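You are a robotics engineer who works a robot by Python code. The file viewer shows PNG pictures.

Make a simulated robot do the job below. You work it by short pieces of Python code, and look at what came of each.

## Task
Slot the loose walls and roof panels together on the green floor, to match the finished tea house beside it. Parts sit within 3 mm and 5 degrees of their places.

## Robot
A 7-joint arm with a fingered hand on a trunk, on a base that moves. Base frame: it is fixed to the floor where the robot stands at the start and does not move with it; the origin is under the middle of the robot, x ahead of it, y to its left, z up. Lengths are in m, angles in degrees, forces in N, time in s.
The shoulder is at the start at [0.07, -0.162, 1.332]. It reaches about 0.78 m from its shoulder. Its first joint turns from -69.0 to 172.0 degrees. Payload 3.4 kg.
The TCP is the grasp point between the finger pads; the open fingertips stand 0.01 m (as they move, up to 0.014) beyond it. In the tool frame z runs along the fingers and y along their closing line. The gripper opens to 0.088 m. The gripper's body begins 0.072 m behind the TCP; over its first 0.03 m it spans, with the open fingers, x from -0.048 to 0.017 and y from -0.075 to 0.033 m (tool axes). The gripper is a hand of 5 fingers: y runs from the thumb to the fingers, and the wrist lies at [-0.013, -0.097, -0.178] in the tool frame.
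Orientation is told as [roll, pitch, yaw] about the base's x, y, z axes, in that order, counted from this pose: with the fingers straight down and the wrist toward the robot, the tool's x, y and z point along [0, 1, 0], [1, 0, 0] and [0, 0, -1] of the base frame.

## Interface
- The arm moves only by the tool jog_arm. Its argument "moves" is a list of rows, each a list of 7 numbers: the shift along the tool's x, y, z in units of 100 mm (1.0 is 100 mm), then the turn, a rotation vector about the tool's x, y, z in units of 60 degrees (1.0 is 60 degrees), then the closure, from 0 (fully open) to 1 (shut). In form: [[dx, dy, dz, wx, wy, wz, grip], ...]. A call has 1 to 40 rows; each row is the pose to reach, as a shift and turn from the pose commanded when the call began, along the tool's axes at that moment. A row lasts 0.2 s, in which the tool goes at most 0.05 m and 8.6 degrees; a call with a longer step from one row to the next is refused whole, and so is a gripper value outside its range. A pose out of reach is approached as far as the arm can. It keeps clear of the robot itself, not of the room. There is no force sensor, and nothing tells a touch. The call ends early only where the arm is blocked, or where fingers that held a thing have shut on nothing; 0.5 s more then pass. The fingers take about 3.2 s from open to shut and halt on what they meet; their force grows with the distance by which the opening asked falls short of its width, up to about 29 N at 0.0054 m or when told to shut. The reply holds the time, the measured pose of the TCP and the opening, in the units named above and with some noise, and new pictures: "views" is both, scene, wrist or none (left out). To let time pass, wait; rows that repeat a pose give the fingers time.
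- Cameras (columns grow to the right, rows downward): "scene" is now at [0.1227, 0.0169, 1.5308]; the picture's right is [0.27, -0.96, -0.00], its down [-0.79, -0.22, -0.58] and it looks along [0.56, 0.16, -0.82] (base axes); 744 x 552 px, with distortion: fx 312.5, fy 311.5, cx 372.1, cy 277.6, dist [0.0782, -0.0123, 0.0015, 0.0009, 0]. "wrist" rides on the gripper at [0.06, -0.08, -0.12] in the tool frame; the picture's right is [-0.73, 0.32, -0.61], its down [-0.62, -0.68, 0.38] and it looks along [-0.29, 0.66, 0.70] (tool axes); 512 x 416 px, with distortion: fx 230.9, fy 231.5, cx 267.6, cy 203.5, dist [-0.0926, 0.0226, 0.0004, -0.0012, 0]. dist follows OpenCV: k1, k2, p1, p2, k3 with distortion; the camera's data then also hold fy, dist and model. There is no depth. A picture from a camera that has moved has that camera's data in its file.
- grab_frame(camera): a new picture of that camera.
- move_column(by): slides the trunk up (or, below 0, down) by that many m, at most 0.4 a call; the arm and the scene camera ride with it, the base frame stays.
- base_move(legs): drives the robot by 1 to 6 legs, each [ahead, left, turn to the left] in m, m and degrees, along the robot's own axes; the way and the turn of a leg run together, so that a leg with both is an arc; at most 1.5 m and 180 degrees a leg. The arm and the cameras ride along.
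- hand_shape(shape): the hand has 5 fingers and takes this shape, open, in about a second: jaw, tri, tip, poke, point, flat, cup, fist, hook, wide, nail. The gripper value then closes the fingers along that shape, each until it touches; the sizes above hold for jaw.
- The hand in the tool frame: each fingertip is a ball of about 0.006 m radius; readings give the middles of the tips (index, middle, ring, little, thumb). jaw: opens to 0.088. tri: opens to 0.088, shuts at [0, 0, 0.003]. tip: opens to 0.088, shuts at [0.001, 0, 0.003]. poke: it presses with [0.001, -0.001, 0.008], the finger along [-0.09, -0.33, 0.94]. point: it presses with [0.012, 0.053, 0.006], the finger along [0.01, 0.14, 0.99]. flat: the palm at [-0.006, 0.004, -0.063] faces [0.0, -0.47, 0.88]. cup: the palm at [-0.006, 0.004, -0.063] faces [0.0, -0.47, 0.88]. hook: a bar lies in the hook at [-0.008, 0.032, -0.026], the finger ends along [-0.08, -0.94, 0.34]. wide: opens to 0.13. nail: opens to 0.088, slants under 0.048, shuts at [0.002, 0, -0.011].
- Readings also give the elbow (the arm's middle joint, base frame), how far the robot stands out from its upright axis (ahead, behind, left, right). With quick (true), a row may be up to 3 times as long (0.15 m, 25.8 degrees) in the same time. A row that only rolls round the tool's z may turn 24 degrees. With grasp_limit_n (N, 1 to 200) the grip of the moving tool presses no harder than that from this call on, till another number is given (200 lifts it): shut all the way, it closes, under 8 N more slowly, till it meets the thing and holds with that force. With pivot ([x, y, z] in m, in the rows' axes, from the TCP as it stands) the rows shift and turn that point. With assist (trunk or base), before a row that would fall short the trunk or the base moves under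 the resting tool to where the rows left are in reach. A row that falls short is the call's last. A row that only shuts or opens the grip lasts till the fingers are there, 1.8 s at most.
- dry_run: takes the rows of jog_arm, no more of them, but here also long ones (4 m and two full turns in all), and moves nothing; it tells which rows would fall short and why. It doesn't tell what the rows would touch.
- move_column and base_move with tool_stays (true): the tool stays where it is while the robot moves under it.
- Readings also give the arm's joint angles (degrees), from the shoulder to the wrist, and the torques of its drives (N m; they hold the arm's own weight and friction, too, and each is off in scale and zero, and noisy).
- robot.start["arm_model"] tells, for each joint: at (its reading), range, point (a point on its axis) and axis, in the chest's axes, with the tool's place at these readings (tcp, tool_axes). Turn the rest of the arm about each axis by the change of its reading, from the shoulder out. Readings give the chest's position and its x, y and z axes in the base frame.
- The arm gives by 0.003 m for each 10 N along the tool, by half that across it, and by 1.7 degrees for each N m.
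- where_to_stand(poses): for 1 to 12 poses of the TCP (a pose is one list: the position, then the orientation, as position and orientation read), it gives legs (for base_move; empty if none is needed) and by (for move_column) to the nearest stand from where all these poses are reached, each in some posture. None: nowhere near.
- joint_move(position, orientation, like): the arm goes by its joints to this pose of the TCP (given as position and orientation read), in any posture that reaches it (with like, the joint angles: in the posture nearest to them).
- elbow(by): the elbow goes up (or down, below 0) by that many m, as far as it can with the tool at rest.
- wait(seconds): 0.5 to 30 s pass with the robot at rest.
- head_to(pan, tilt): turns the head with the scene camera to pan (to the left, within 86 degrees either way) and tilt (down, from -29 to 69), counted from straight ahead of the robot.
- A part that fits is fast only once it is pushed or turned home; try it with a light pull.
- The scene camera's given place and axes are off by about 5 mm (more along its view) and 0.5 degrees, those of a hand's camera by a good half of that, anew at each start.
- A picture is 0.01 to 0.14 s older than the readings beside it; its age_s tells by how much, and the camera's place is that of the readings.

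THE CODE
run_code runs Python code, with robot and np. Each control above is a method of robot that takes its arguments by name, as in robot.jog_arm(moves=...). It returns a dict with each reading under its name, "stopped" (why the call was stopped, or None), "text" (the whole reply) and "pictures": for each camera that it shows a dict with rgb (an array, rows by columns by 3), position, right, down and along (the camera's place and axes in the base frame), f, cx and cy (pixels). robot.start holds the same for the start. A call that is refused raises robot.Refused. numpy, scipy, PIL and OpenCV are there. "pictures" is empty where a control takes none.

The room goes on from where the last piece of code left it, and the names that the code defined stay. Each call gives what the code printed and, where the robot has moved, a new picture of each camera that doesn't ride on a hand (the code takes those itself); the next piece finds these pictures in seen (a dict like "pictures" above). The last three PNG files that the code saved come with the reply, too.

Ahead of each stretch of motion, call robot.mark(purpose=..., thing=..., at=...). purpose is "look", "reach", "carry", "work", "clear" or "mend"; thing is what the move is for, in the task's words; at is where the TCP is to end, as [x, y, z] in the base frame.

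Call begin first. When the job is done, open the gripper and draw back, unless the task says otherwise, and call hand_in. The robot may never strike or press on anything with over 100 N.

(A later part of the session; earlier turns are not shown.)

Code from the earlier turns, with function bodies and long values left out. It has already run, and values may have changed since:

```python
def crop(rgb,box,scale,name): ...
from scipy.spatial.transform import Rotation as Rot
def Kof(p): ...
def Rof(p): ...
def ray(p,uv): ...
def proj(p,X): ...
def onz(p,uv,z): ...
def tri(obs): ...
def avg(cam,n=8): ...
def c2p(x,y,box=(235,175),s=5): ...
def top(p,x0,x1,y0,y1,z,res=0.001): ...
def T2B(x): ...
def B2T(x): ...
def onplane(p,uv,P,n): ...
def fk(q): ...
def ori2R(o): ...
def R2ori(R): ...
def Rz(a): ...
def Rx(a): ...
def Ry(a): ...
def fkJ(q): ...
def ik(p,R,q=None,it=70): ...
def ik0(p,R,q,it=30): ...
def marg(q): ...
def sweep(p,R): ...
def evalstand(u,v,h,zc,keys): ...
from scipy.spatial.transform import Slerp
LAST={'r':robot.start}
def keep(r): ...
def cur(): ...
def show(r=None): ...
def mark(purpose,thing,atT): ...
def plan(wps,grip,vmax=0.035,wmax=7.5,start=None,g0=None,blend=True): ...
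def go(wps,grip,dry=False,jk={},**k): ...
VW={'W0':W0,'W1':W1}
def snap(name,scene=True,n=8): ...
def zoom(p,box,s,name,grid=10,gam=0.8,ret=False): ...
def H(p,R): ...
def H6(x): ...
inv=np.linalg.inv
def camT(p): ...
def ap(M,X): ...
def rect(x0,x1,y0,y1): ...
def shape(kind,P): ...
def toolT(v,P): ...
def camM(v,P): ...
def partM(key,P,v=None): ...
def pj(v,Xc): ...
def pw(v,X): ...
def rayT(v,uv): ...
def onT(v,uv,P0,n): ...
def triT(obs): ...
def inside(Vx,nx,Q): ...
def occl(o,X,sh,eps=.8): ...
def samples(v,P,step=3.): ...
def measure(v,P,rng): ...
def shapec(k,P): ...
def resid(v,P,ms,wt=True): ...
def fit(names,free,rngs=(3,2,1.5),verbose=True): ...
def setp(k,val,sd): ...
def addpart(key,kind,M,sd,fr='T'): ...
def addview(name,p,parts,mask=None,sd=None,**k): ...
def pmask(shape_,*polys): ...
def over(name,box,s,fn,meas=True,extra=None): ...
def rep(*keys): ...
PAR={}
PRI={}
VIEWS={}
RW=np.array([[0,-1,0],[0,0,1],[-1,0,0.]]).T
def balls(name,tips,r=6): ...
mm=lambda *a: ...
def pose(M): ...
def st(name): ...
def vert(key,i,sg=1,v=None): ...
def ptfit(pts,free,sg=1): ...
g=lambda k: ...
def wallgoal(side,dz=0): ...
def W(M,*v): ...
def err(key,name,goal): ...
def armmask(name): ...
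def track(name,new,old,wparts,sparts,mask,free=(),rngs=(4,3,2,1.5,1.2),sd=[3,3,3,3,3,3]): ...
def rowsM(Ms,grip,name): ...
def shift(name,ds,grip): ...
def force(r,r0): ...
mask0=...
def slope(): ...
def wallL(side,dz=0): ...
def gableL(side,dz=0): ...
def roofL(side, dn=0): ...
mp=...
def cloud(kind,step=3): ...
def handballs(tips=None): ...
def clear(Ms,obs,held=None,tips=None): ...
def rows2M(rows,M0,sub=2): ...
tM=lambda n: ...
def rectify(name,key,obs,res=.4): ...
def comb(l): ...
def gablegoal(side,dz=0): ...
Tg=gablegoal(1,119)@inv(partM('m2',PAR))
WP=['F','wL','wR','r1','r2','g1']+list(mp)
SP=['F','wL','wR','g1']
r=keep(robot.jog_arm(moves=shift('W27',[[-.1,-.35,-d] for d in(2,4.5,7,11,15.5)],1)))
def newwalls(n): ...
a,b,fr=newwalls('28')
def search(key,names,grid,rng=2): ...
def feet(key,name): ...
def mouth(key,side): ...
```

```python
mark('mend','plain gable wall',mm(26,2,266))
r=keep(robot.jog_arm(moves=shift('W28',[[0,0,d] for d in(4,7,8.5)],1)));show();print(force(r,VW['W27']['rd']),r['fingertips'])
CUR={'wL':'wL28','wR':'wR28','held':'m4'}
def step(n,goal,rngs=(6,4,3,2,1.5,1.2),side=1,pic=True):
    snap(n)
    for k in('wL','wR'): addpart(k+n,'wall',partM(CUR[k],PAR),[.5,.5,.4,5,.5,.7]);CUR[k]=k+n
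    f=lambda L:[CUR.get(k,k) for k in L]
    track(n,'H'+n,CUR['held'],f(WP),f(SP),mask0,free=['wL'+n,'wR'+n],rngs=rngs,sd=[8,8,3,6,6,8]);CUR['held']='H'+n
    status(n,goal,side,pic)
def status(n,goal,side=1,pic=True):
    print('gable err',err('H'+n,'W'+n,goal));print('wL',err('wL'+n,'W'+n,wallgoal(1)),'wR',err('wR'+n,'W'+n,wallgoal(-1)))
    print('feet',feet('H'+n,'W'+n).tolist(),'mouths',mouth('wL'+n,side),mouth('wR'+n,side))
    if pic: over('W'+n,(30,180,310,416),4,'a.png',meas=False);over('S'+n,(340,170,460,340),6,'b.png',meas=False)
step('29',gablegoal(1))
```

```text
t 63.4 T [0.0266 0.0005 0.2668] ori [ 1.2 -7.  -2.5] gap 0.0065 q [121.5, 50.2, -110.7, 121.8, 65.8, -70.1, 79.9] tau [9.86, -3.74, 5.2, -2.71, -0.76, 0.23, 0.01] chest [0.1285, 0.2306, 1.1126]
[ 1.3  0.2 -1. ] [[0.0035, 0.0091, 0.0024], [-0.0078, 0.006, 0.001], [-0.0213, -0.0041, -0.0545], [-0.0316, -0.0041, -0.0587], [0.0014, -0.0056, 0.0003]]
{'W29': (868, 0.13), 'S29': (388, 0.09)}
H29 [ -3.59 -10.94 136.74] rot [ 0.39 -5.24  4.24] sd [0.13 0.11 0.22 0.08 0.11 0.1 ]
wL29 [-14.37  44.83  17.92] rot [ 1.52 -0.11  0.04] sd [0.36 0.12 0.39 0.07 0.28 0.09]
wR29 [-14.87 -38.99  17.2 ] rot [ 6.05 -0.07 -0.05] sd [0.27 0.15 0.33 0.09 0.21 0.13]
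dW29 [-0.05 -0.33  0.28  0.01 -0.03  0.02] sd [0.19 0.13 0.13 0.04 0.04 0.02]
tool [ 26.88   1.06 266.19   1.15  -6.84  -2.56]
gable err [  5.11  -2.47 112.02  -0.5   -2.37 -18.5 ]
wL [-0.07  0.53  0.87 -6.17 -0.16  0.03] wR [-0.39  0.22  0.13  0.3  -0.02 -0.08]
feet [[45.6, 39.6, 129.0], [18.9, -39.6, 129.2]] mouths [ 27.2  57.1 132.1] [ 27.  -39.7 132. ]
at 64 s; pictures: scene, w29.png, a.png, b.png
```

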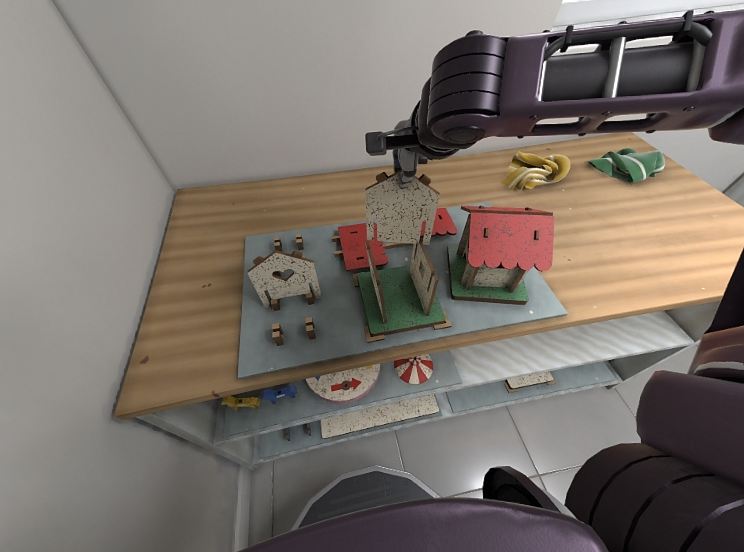

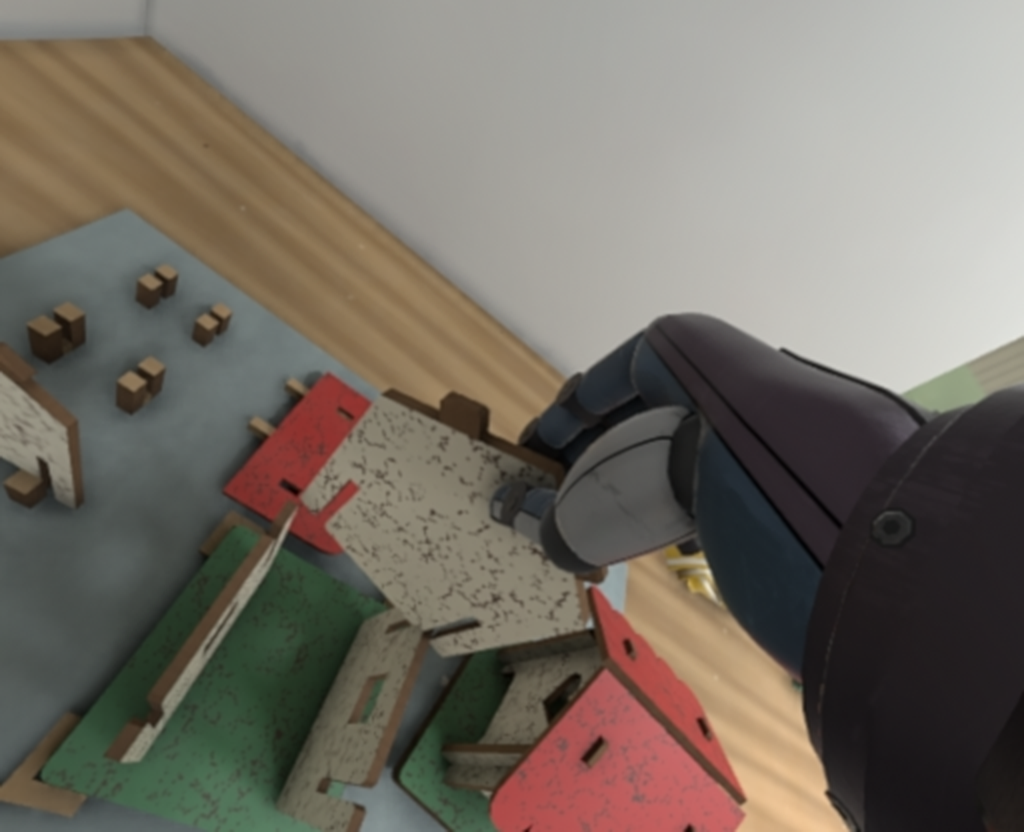

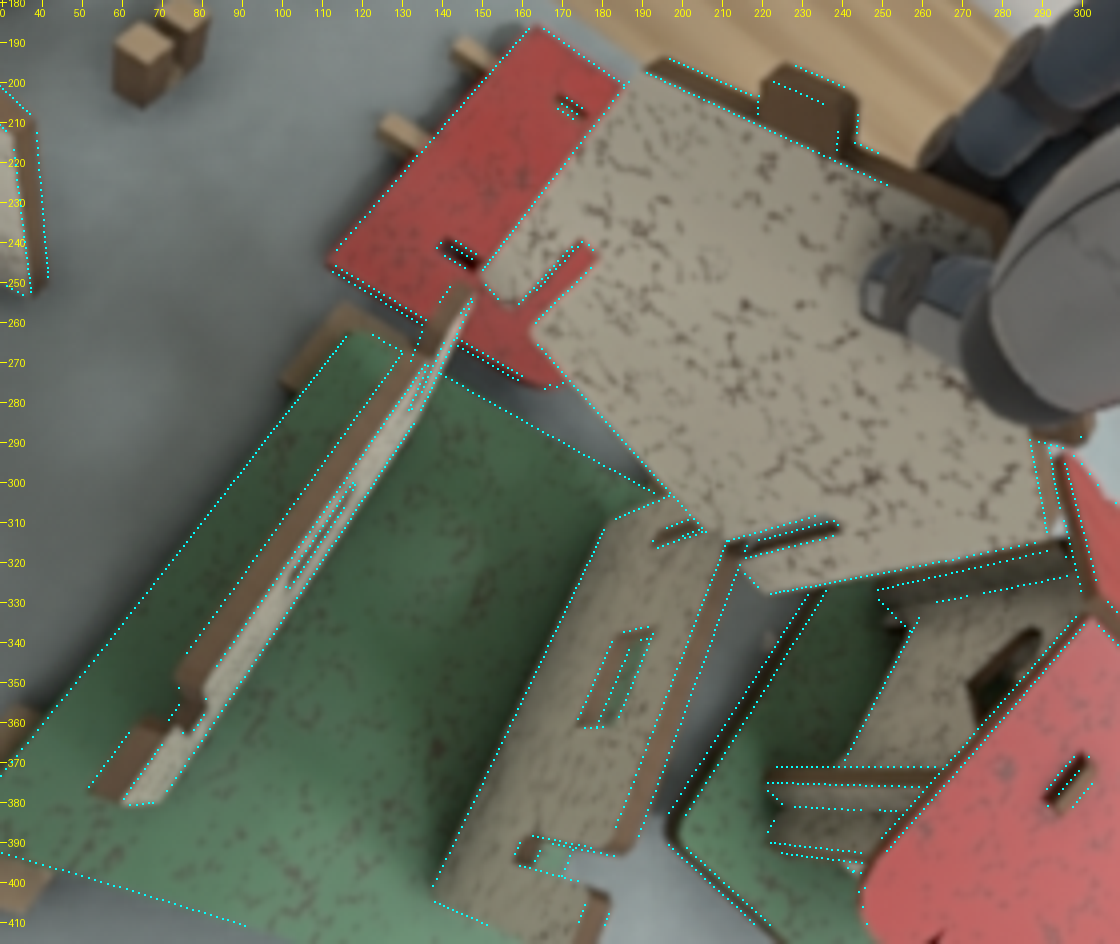

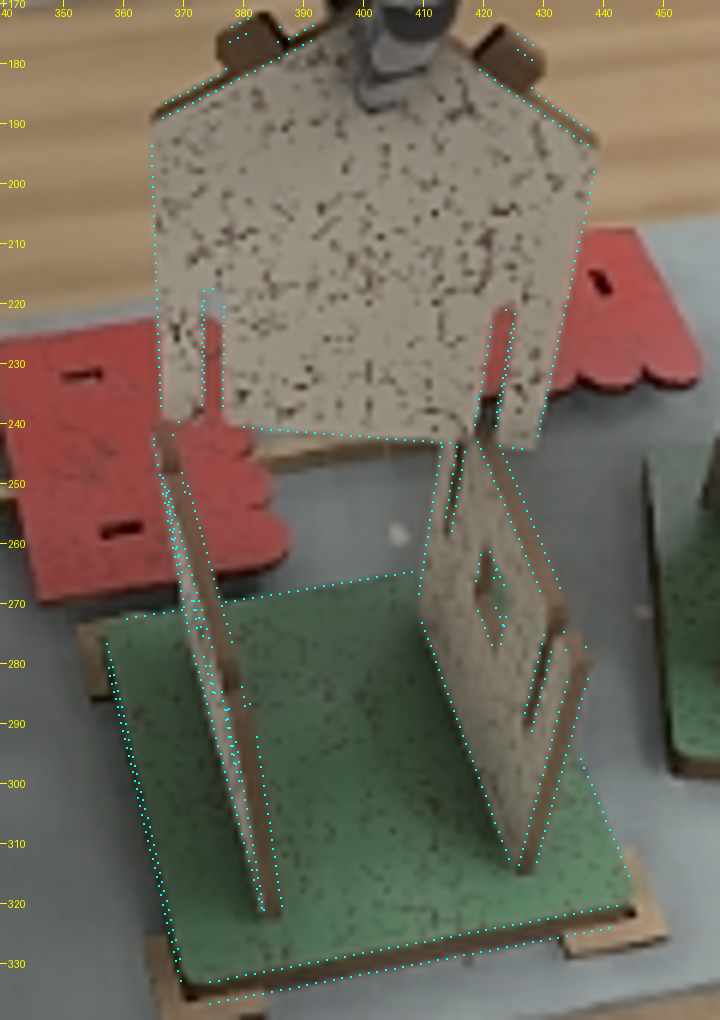

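```python
def gpose(footL,tilt=0,yaw=-.12):
    R=Rz(yaw)@Rx(tilt)@RW;return H(np.array(footL,float)-R@[-g('ss')/2,0,0],R)
def interp(A,B,s):
    return H(A[:3,3]*(1-s)+B[:3,3]*s,Slerp([0,1],Rot.from_matrix([A[:3,:3],B[:3,:3]]))(s).as_matrix())
def moveheld(n,Gs,grip=1,**k):
    Hi=inv(partM('H'+n,PAR));r=keep(robot.jog_arm(moves=rowsM([G@Hi for G in Gs],grip,'W'+n),**k));show();print('F',force(r,VW['W'+n]['rd']),r['fingertips']);return r
held=lambda n:partM('H'+n,PAR,VIEWS['W'+n])
up=lambda *d:H(d if len(d)==3 else [0,0,d[0]],np.eye(3))
G0=held('29');G1=up(11)@G0;G2=gpose([17,57.8,140],-8)
moveheld('29',[up(5)@G0,G1]+[interp(G1,G2,s) for s in(.15,.4,.65,.88,1)]+[gpose([17,57.5,136],-8)])
step('30',gablegoal(1))
```

```text
t 65.6 T [0.0175 0.0343 0.2786] ori [-5.7 -2.4 16. ] gap 0.0055 q [123.5, 45.5, -109.4, 118.2, 76.1, -65.9, 59.2] tau [10.84, -2.55, 5.54, -2.89, -0.57, 0.28, 0.02] chest [0.1284, 0.2305, 1.1109]
F [-1.6 -0.2  1.9] [[0.0056, 0.0072, 0.0022], [-0.0086, 0.0063, 0.0021], [-0.0213, -0.0041, -0.0545], [-0.0316, -0.0041, -0.0587], [0.0001, -0.0048, 0.0011]]
{'W30': (767, 0.13), 'S30': (399, 0.08)}
H30 [  3.18 -10.79 137.31] rot [ 0.16  3.57 -7.45] sd [0.12 0.11 0.24 0.07 0.11 0.1 ]
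wL30 [-14.44  45.07  17.92] rot [ 0.08 -0.09  0.07] sd [0.47 0.25 0.4  0.14 0.46 0.19]
wR30 [-14.75 -39.07  17.32] rot [-0.29 -0.09  0.  ] sd [0.28 0.17 0.33 0.09 0.21 0.13]
dW30 [ 0.17  0.77  0.4  -0.03 -0.02 -0.06] sd [0.18 0.16 0.12 0.04 0.04 0.02]
tool [ 17.39  35.06 277.99  -5.85  -2.38  16.15]
gable err [-11.66  20.78 123.68  -5.17   1.21   7.46]
wL [-0.15  0.77  0.86 -6.09 -0.25  0.1 ] wR [-0.28  0.13  0.25  0.01 -0.11 -0.08]
feet [[10.1, 64.5, 137.0], [20.9, -18.0, 144.5]] mouths [ 26.9  57.3 132.2] [ 26.9 -39.2 132.2]
at 66 s; pictures: scene, w30.png, a.png, b.png
```

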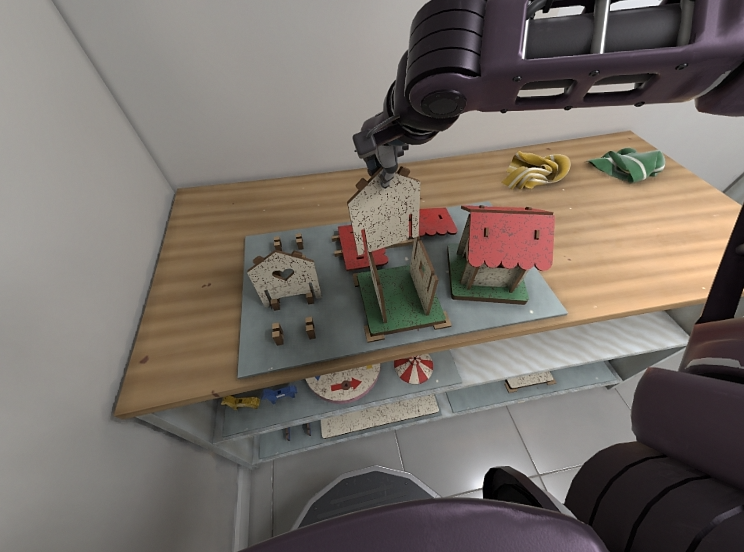

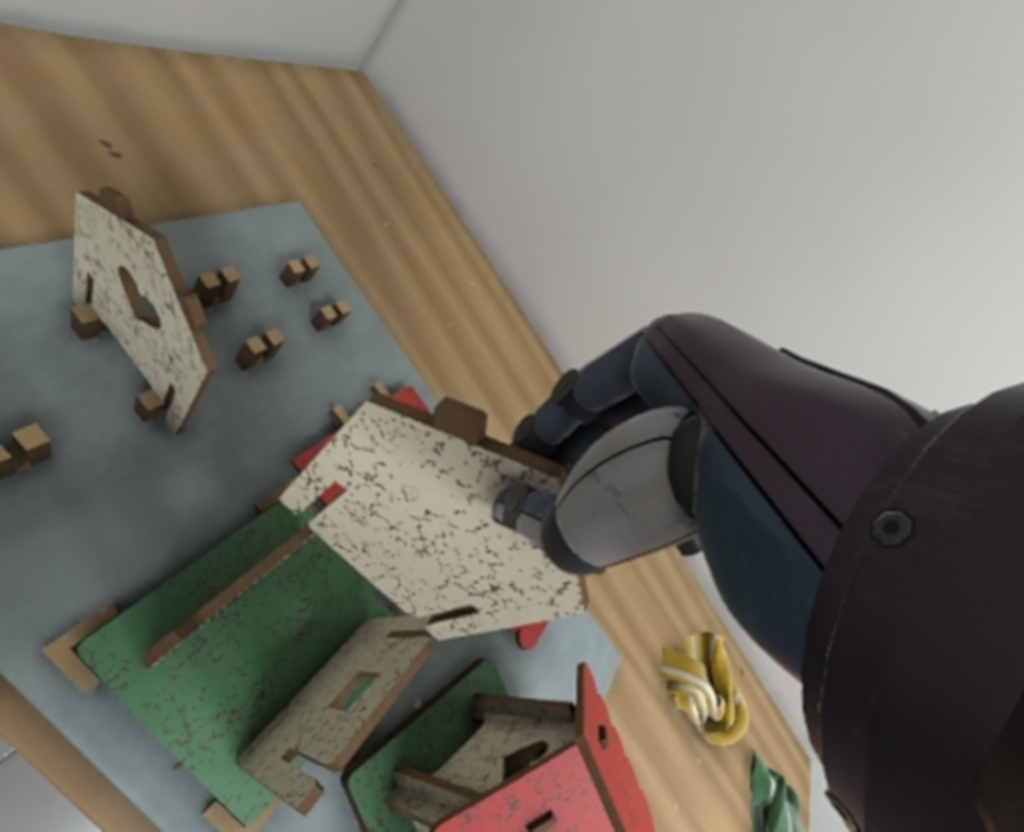

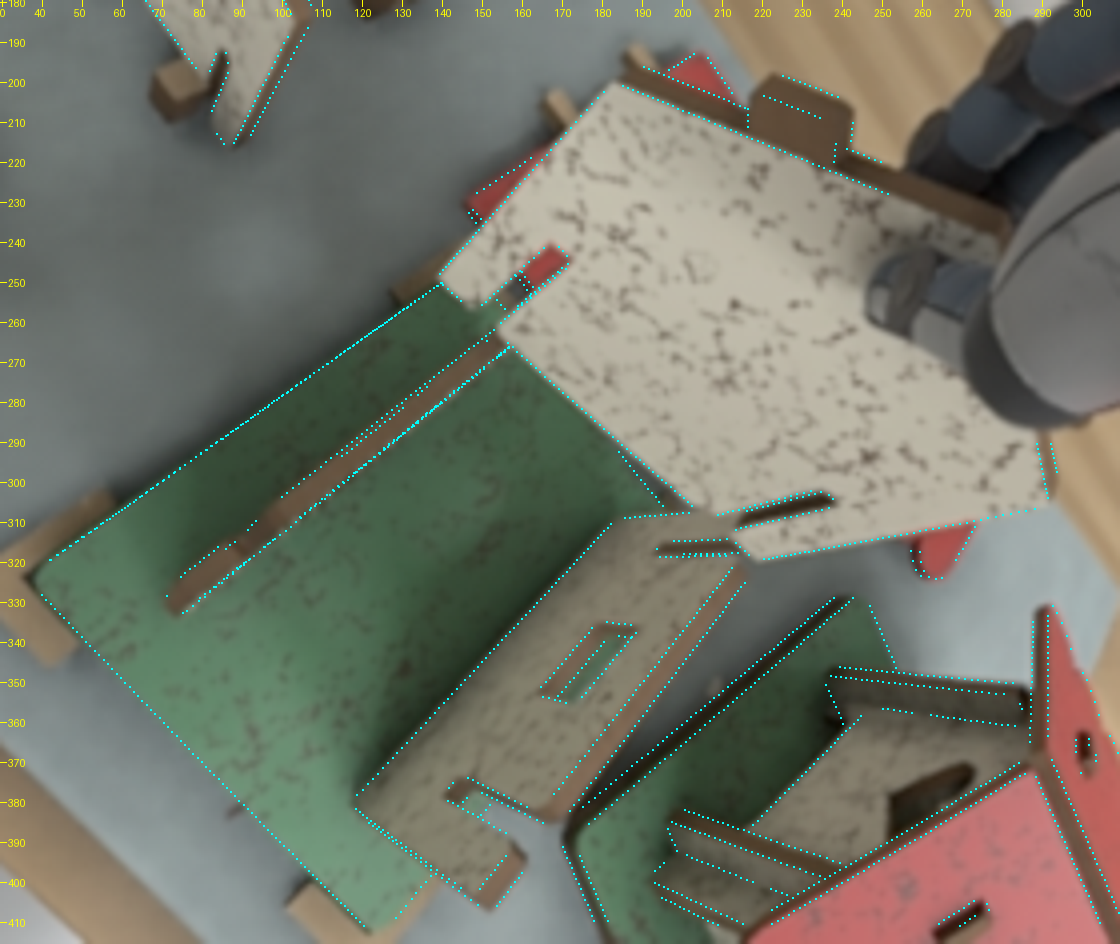

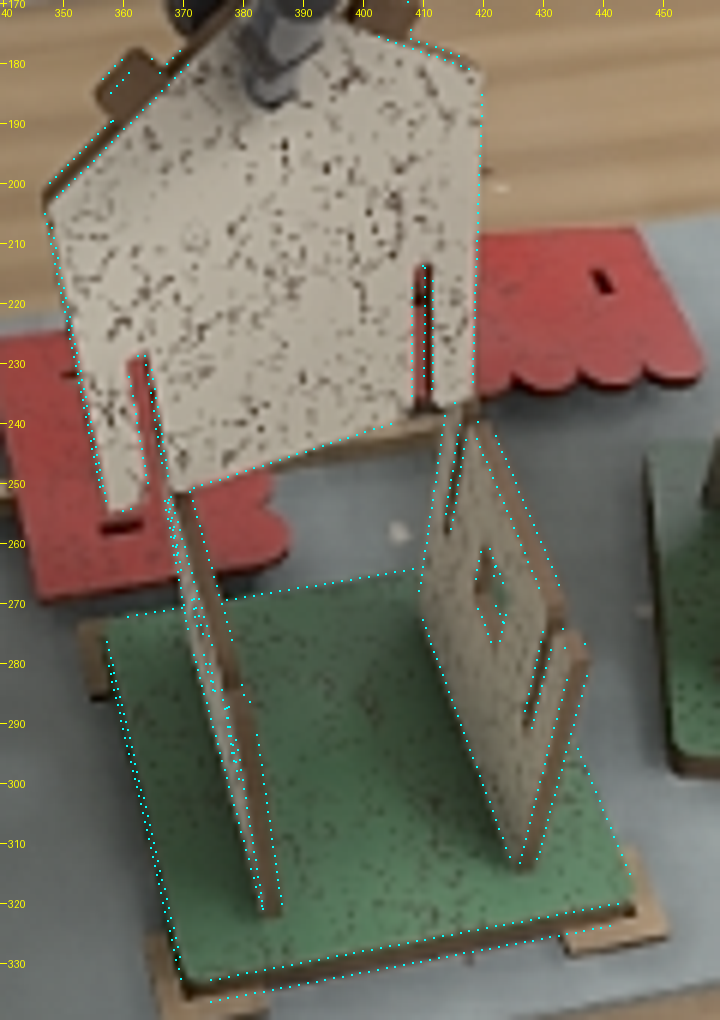

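```python
G0=held('30');G2=gpose([15,57.3,134.5],-8)
moveheld('30',[up(1)@interp(G0,G2,.55),G2])
step('31',gablegoal(1),pic=False)
```

```text
t 66.5 T [0.015  0.0346 0.2776] ori [-9.  -3.2  9. ] gap 0.0061 q [125.7, 41.7, -112.1, 120.1, 72.6, -71.3, 69.8] tau [11.12, -2.73, 4.81, -3.27, -0.61, 0.12, 0.01] chest [0.1287, 0.2311, 1.1113]
F [ 0.9 -0.8 -0.9] [[0.0042, 0.0077, 0.0022], [-0.0086, 0.0063, 0.0021], [-0.0213, -0.0041, -0.0545], [-0.0316, -0.0041, -0.0587], [-0.0004, -0.0054, 0.0013]]
{'W31': (837, 0.15), 'S31': (397, 0.09)}
H31 [  1.79 -10.05 137.42] rot [-0.33 -0.37  1.02] sd [0.12 0.11 0.24 0.08 0.1  0.1 ]
wL31 [-14.39  45.34  17.89] rot [ 0.23  0.02 -0.05] sd [0.41 0.14 0.4  0.08 0.37 0.12]
wR31 [-14.66 -38.97  17.38] rot [ 0.01 -0.03 -0.01] sd [0.28 0.18 0.32 0.1  0.2  0.14]
dW31 [ 0.32 -0.83  0.06  0.03 -0.   -0.03] sd [0.19 0.15 0.12 0.04 0.04 0.02]
tool [ 14.68  35.03 276.97  -9.01  -3.25   9.12]
gable err [-11.64  12.71 123.54  -8.3   -0.28  -0.83]
wL [-0.1   1.04  0.83 -5.86 -0.23  0.05] wR [-0.18  0.23  0.3   0.02 -0.13 -0.09]
feet [[16.2, 56.5, 134.6], [14.8, -26.1, 146.6]] mouths [ 27.   57.  132.2] [ 27.  -39.1 132.2]
at 66 s; pictures: scene, w31.png
```

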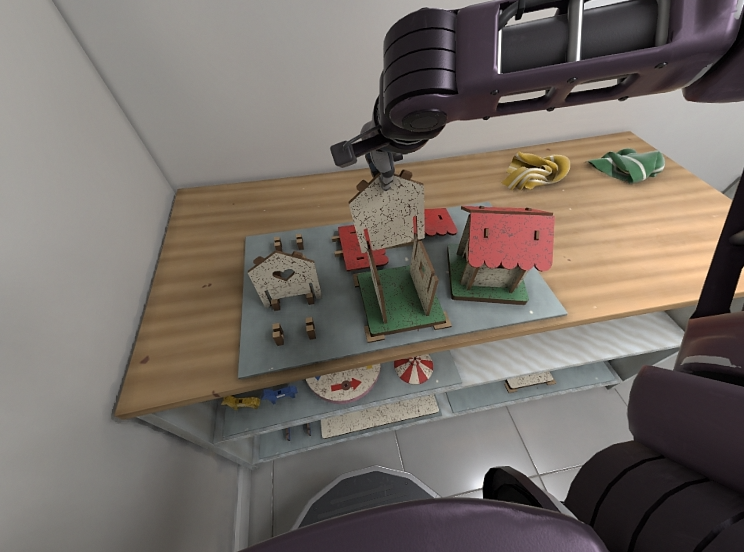

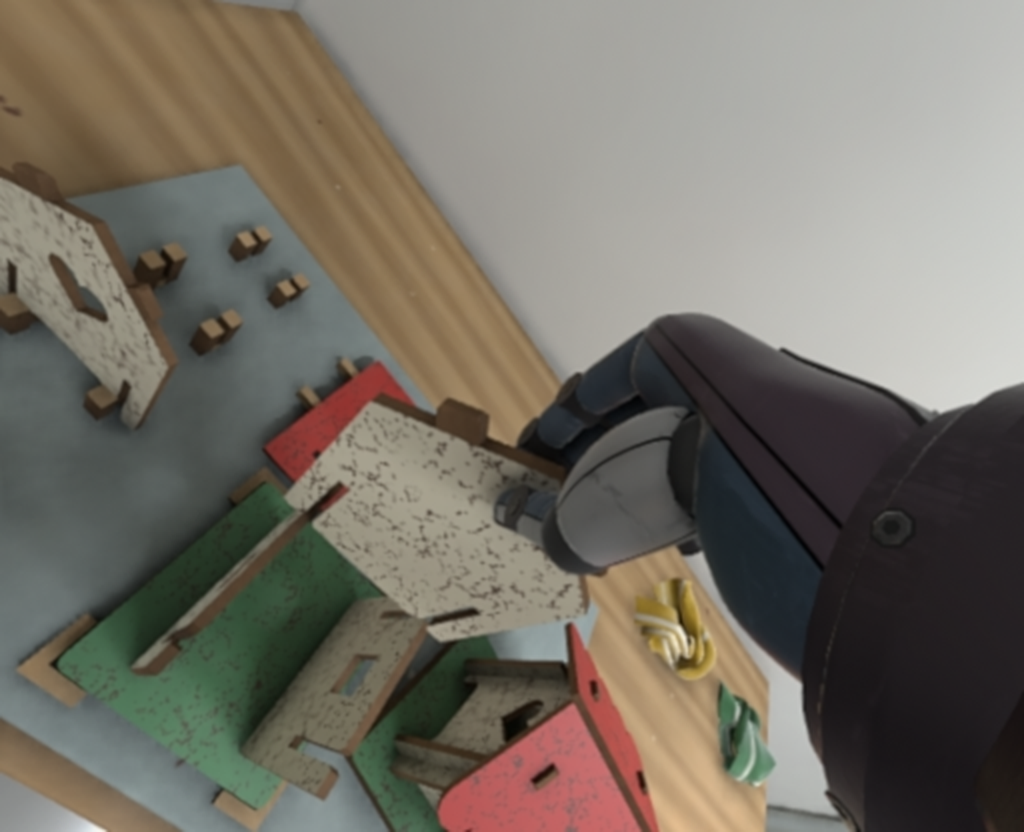

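```python
G0=held('31')
moveheld('31',[up(0,.3,-4)@G0,up(0,0,-7.8)@G0])
step('32',gablegoal(1),pic=False)
f=feet('H32','W32')
if f[0,2]<128.5 and abs(f[0,1]-mouth('wL32',1)[1])<2:
    G0=held('32');G2=gpose([15,43.6,126],-6.5)
    moveheld('32',[interp(G0,G2,s) for s in(.25,.55,.85,1)])
    step('33',gablegoal(1),rngs=(12,8,6,4,3,2,1.5,1.2))
```

```text
t 67.2 T [0.016  0.0347 0.2701] ori [-9.1 -3.2  9. ] gap 0.0058 q [128.2, 40.6, -116.7, 120.6, 72.3, -68.1, 71.6] tau [10.07, -2.87, 4.92, -3.02, -0.69, 0.21, 0.04] chest [0.1287, 0.2308, 1.1109]
F [ 0.9  0.6 -1.1] [[0.0042, 0.0077, 0.0022], [-0.0078, 0.0074, 0.0022], [-0.0213, -0.0041, -0.0545], [-0.0316, -0.0041, -0.0587], [-0.0012, -0.0049, 0.0007]]
{'W32': (864, 0.14), 'S32': (399, 0.08)}
H32 [  1.83  -9.47 137.35] rot [-0.45  0.59 -4.36] sd [0.12 0.11 0.28 0.07 0.1  0.1 ]
wL32 [-14.34  45.31  17.9 ] rot [ 0.23  0.06 -0.02] sd [0.38 0.14 0.4  0.08 0.31 0.12]
wR32 [-14.64 -38.97  17.36] rot [ 0.05 -0.01 -0.03] sd [0.27 0.17 0.31 0.1  0.19 0.14]
dW32 [ 0.74 -1.58  1.47  0.01  0.03 -0.  ] sd [0.18 0.13 0.11 0.04 0.04 0.02]
tool [ 15.06  34.44 269.87  -9.07  -3.25   9.03]
gable err [-10.71  12.11 116.56  -8.05  -0.31   3.49]
wL [-0.05  1.01  0.84 -5.64 -0.16  0.03] wR [-0.17  0.23  0.29  0.07 -0.14 -0.13]
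feet [[14.0, 55.8, 127.8], [18.9, -26.7, 139.5]] mouths [ 27.2  56.5 132.2] [ 27.  -39.3 132.2]
t 68.5 T [0.0155 0.0173 0.2664] ori [-7.6 -3.1  5.1] gap 0.0058 q [128.0, 43.1, -117.1, 120.9, 72.0, -69.1, 73.4] tau [10.53, -3.31, 4.93, -3.19, -0.57, 0.09, 0.01] chest [0.1288, 0.2308, 1.1109]
F [-1.1 -0.5  0.8] [[0.0039, 0.0074, 0.0026], [-0.0078, 0.0074, 0.0022], [-0.0213, -0.0041, -0.0545], [-0.0316, -0.0041, -0.0587], [-0.0028, -0.0045, 0.0013]]
{'W33': (888, 0.12), 'S33': (393, 0.08)}
H33 [  3.78  -7.87 137.45] rot [-0.88  1.47 -5.69] sd [0.16 0.15 0.4  0.08 0.13 0.12]
wL33 [-14.34  45.09  17.92] rot [5.13 0.01 0.02] sd [0.39 0.12 0.39 0.07 0.27 0.12]
wR33 [-14.64 -38.96  17.4 ] rot [-0.04  0.01  0.05] sd [0.28 0.17 0.33 0.1  0.2  0.15]
dW33 [-0.17 -0.52 -0.28  0.05  0.03  0.05] sd [0.19 0.12 0.12 0.04 0.04 0.02]
tool [ 14.93  18.35 266.66  -7.59  -3.06   5.2 ]
gable err [-11.49   1.49 112.62  -5.44  -0.06   5.59]
wL [-0.05  0.79  0.86 -0.5  -0.16  0.04] wR [-0.16  0.24  0.32  0.02 -0.13 -0.07]
feet [[11.7, 45.3, 125.7], [19.6, -37.4, 133.7]] mouths [ 27.2  46.1 132.8] [ 27.  -39.1 132.2]
at 68 s; pictures: scene, w33.png, a.png, b.png
```

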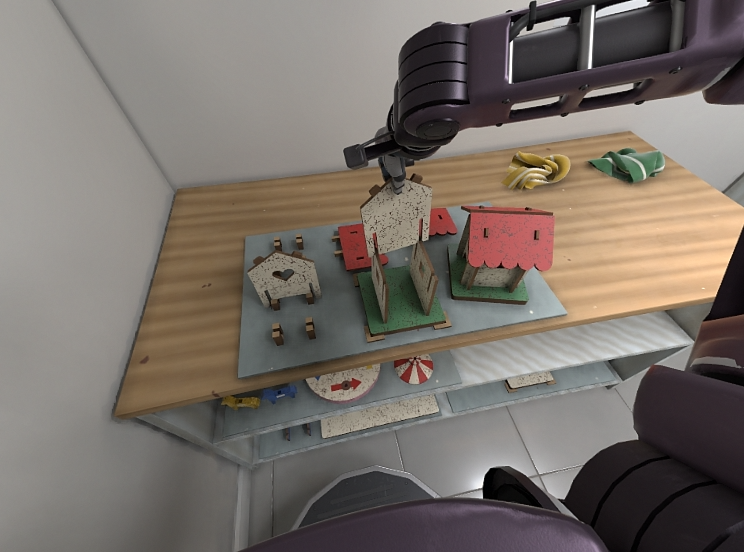

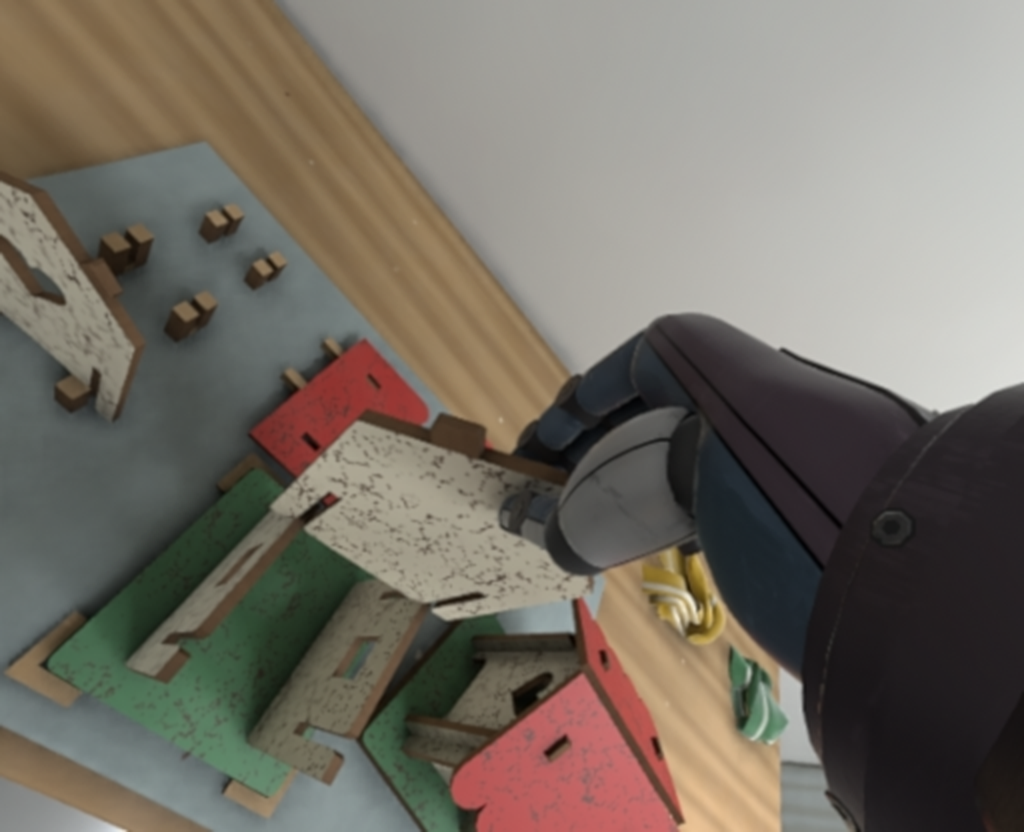

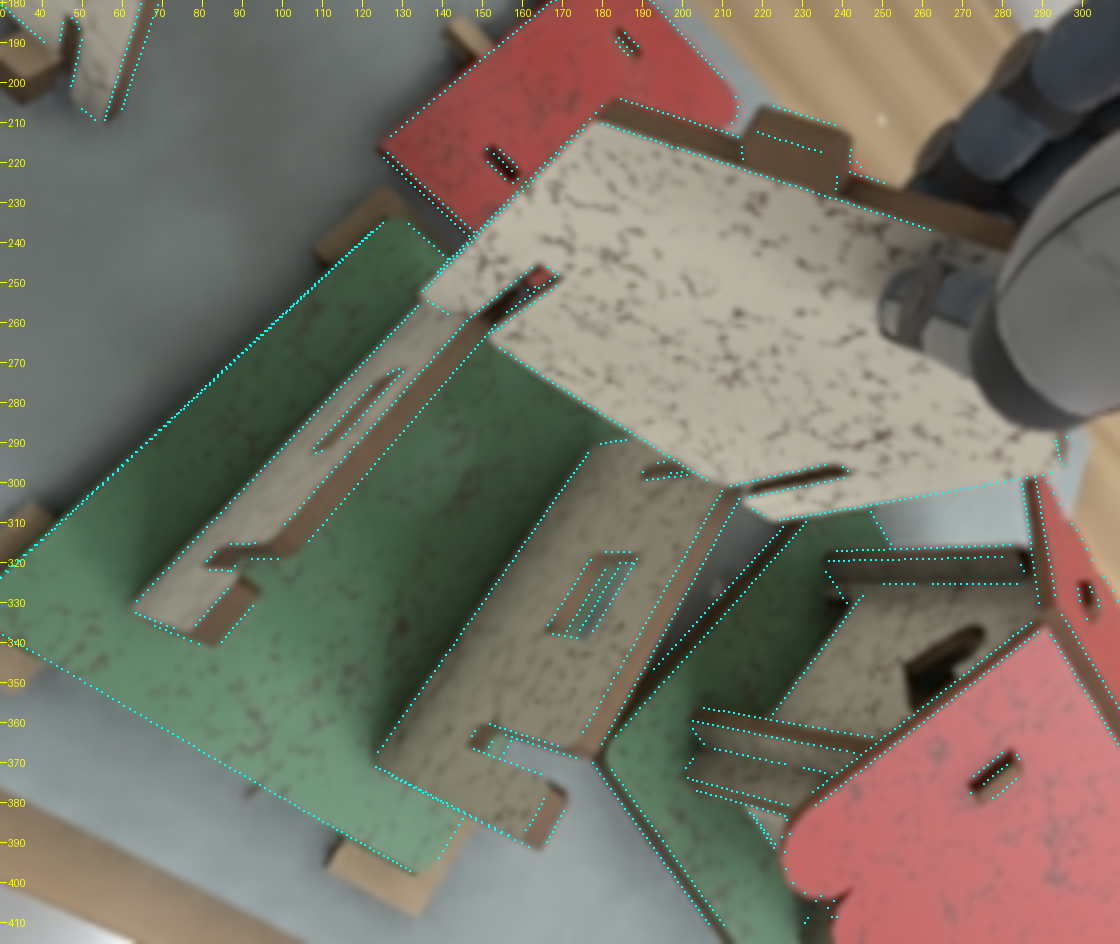

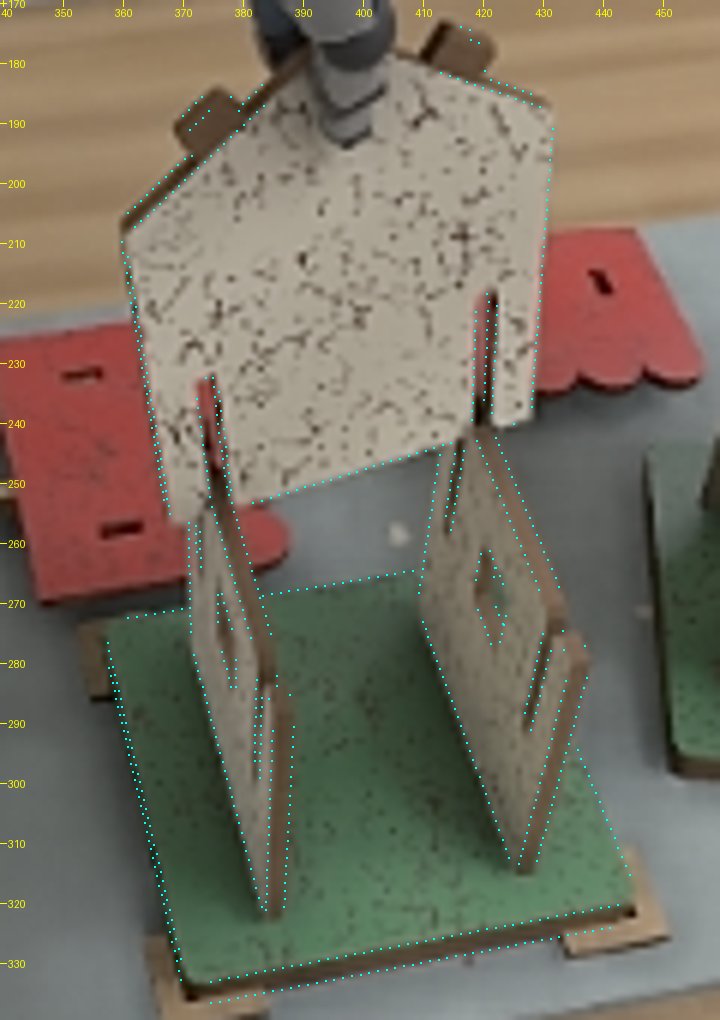

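```python
for k,s in(('wL',1),('wR',-1)): CUR[k]=k
moveheld('33',[gpose([12.5,44.0,126],-5.4,3.5),gpose([13,44.1,126],-4.5,2.5),gpose([13,44.2,125.5],-2.2,2),gpose([13,44.3,124.5],0,2)])
step('34',gablegoal(1))
```

```text
t 69.7 T [0.0132 0.006  0.2624] ori [-2.2 -3.5  1.3] gap 0.0058 q [127.0, 47.8, -116.8, 121.9, 71.2, -67.4, 76.0] tau [9.93, -3.52, 5.17, -2.89, -0.62, 0.17, 0.03] chest [0.1288, 0.2307, 1.1109]
F [ 0.3  0.5 -0.3] [[0.0039, 0.0074, 0.0026], [-0.0078, 0.0074, 0.0022], [-0.0213, -0.0041, -0.0545], [-0.0316, -0.0041, -0.0587], [-0.0028, -0.0045, 0.0013]]
{'W34': (859, 0.11), 'S34': (392, 0.08)}
H34 [  1.52  -8.86 137.44] rot [ 0.42 -0.92 -0.51] sd [0.16 0.14 0.38 0.08 0.13 0.12]
wL34 [-14.49  44.84  17.26] rot [0.96 0.1  0.  ] sd [0.39 0.12 0.39 0.07 0.28 0.11]
wR34 [-14.75 -39.14  17.03] rot [ 0.83  0.03 -0.2 ] sd [0.28 0.16 0.35 0.1  0.21 0.16]
dW34 [-0.82  0.38  0.92  0.05 -0.02  0.05] sd [0.19 0.11 0.12 0.04 0.04 0.02]
tool [ 14.08   4.5  262.3   -2.19  -3.39   1.45]
gable err [-13.71  -1.72 107.55  -0.99   0.25   2.59]
wL [-0.2   0.54  0.21  1.01 -0.05 -0.01] wR [-0.28  0.06 -0.05  0.95 -0.04 -0.19]
feet [[11.7, 42.4, 123.9], [15.2, -41.0, 125.3]] mouths [ 27.3  42.7 132. ] [ 27.  -41.2 131.8]
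at 70 s; pictures: scene, w34.png, a.png, b.png
```

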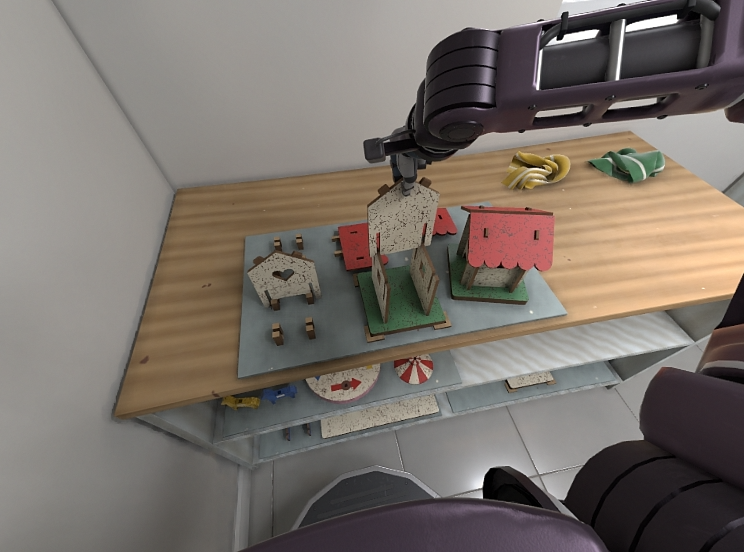

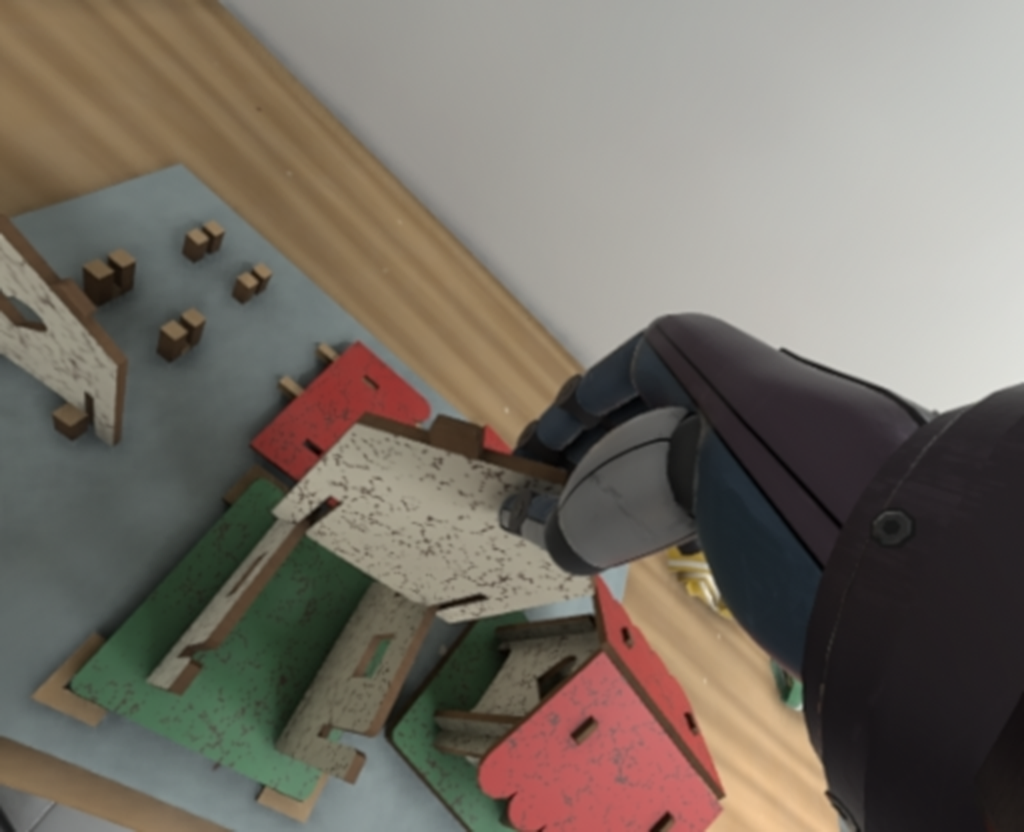

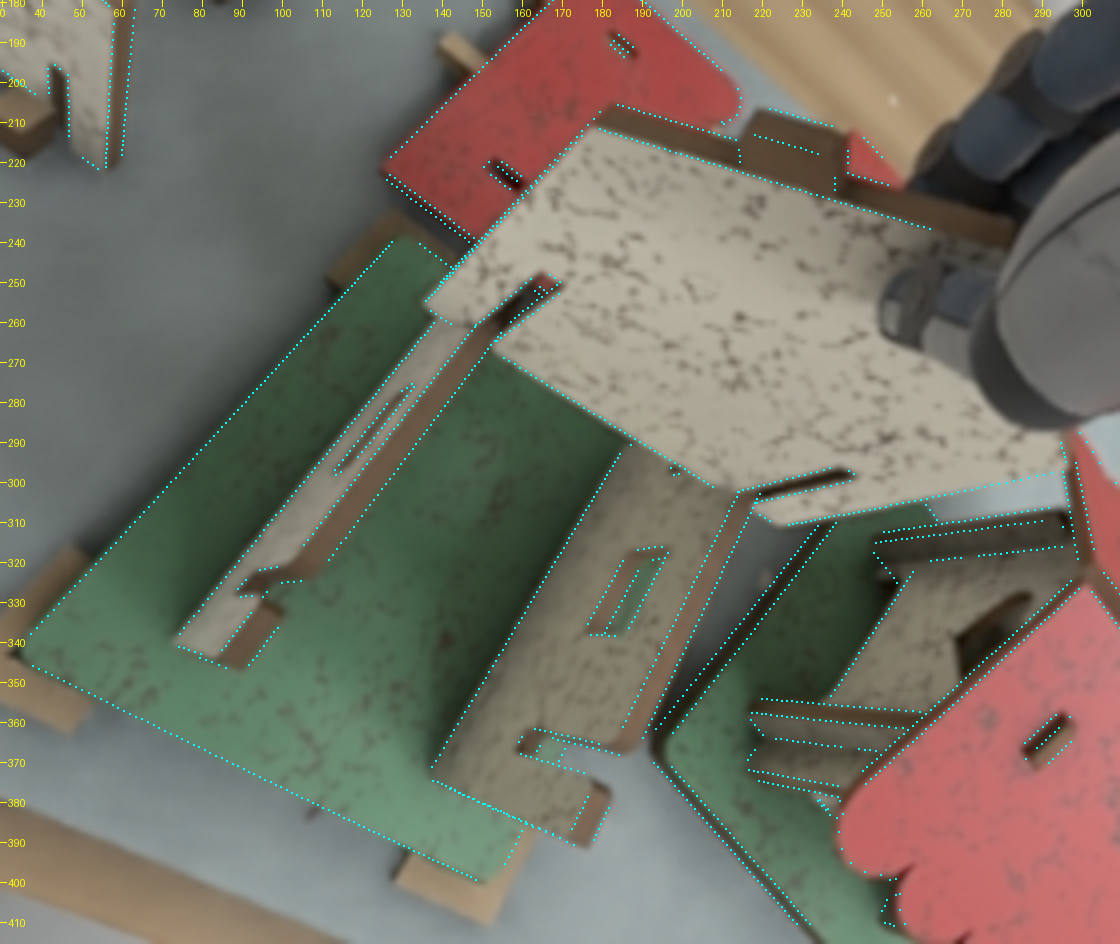

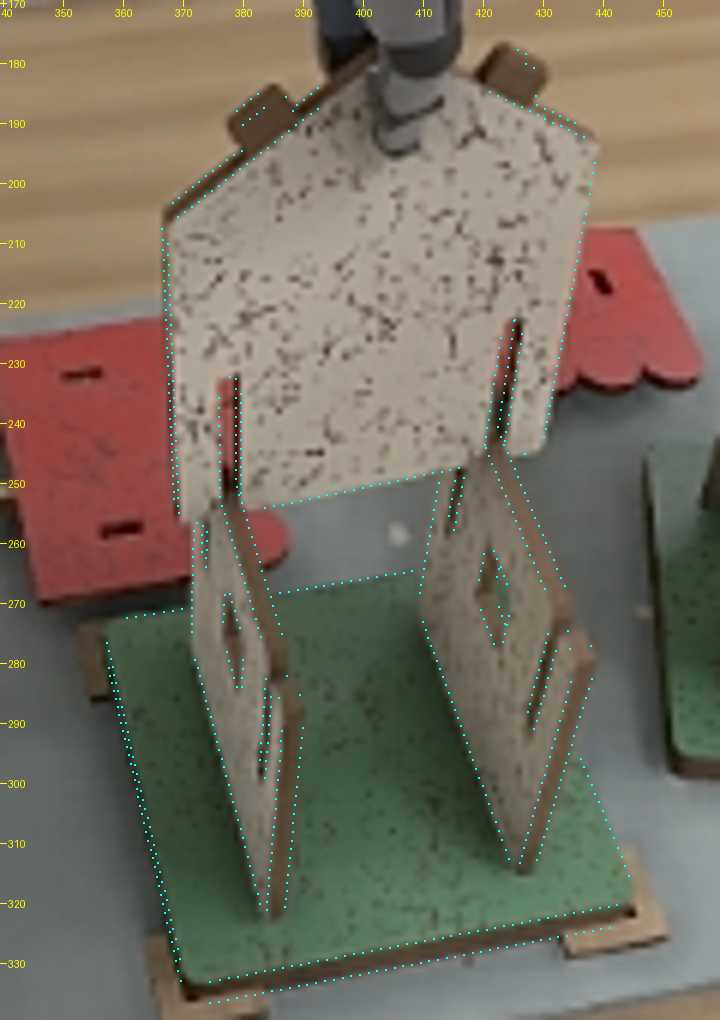

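```python
mark('work','plain gable wall',mm(27,3,155))
gg=lambda du,dz,side=1:up(du,0,0)@gablegoal(side,dz)
moveheld('34',[gg(-13,104),gg(-13,95),gg(-13,82),gg(-12,70),gg(-9,63),gg(-4,61),gg(0,60.5)])
step('35',gablegoal(1))
```

```text
t 71.5 T [0.0273 0.002  0.2165] ori [-0.9 -3.5 -1. ] gap 0.0066 q [120.6, 47.0, -119.7, 121.3, 62.3, -64.6, 82.8] tau [10.26, -2.93, 5.26, -2.42, -0.67, 0.22, -0.03] chest [0.129, 0.2307, 1.1115]
F [-0.8  0.   0.8] [[0.004, 0.0065, 0.001], [-0.0078, 0.0074, 0.0022], [-0.0213, -0.0041, -0.0545], [-0.0316, -0.0041, -0.0587], [-0.0028, -0.0045, 0.0013]]
{'W35': (938, 0.12), 'S35': (337, 0.09)}
H35 [  2.01  -7.57 137.75] rot [-0.52  0.13  0.82] sd [0.27 0.16 0.46 0.09 0.2  0.14]
wL35 [-14.51  44.86  17.3 ] rot [-0.74 -0.03  0.04] sd [0.32 0.1  0.38 0.06 0.26 0.08]
wR35 [-14.82 -39.1   17.1 ] rot [-0.74 -0.01 -0.02] sd [0.22 0.16 0.33 0.09 0.17 0.15]
dW35 [-0.15 -0.53  0.4  -0.07  0.02  0.05] sd [0.15 0.08 0.08 0.03 0.04 0.02]
tool [ 26.96   2.69 215.65  -0.93  -3.57  -0.94]
gable err [ 0.81 -0.   60.61  0.45 -0.47 -0.53]
wL [-0.21  0.56  0.24  0.26 -0.08  0.03] wR [-0.34  0.11  0.03  0.21 -0.05 -0.2 ]
feet [[28.5, 44.2, 78.0], [27.5, -39.3, 77.4]] mouths [ 27.2  44.3 132.1] [ 27.  -39.7 131.9]
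at 71 s; pictures: scene, w35.png, a.png, b.png
```

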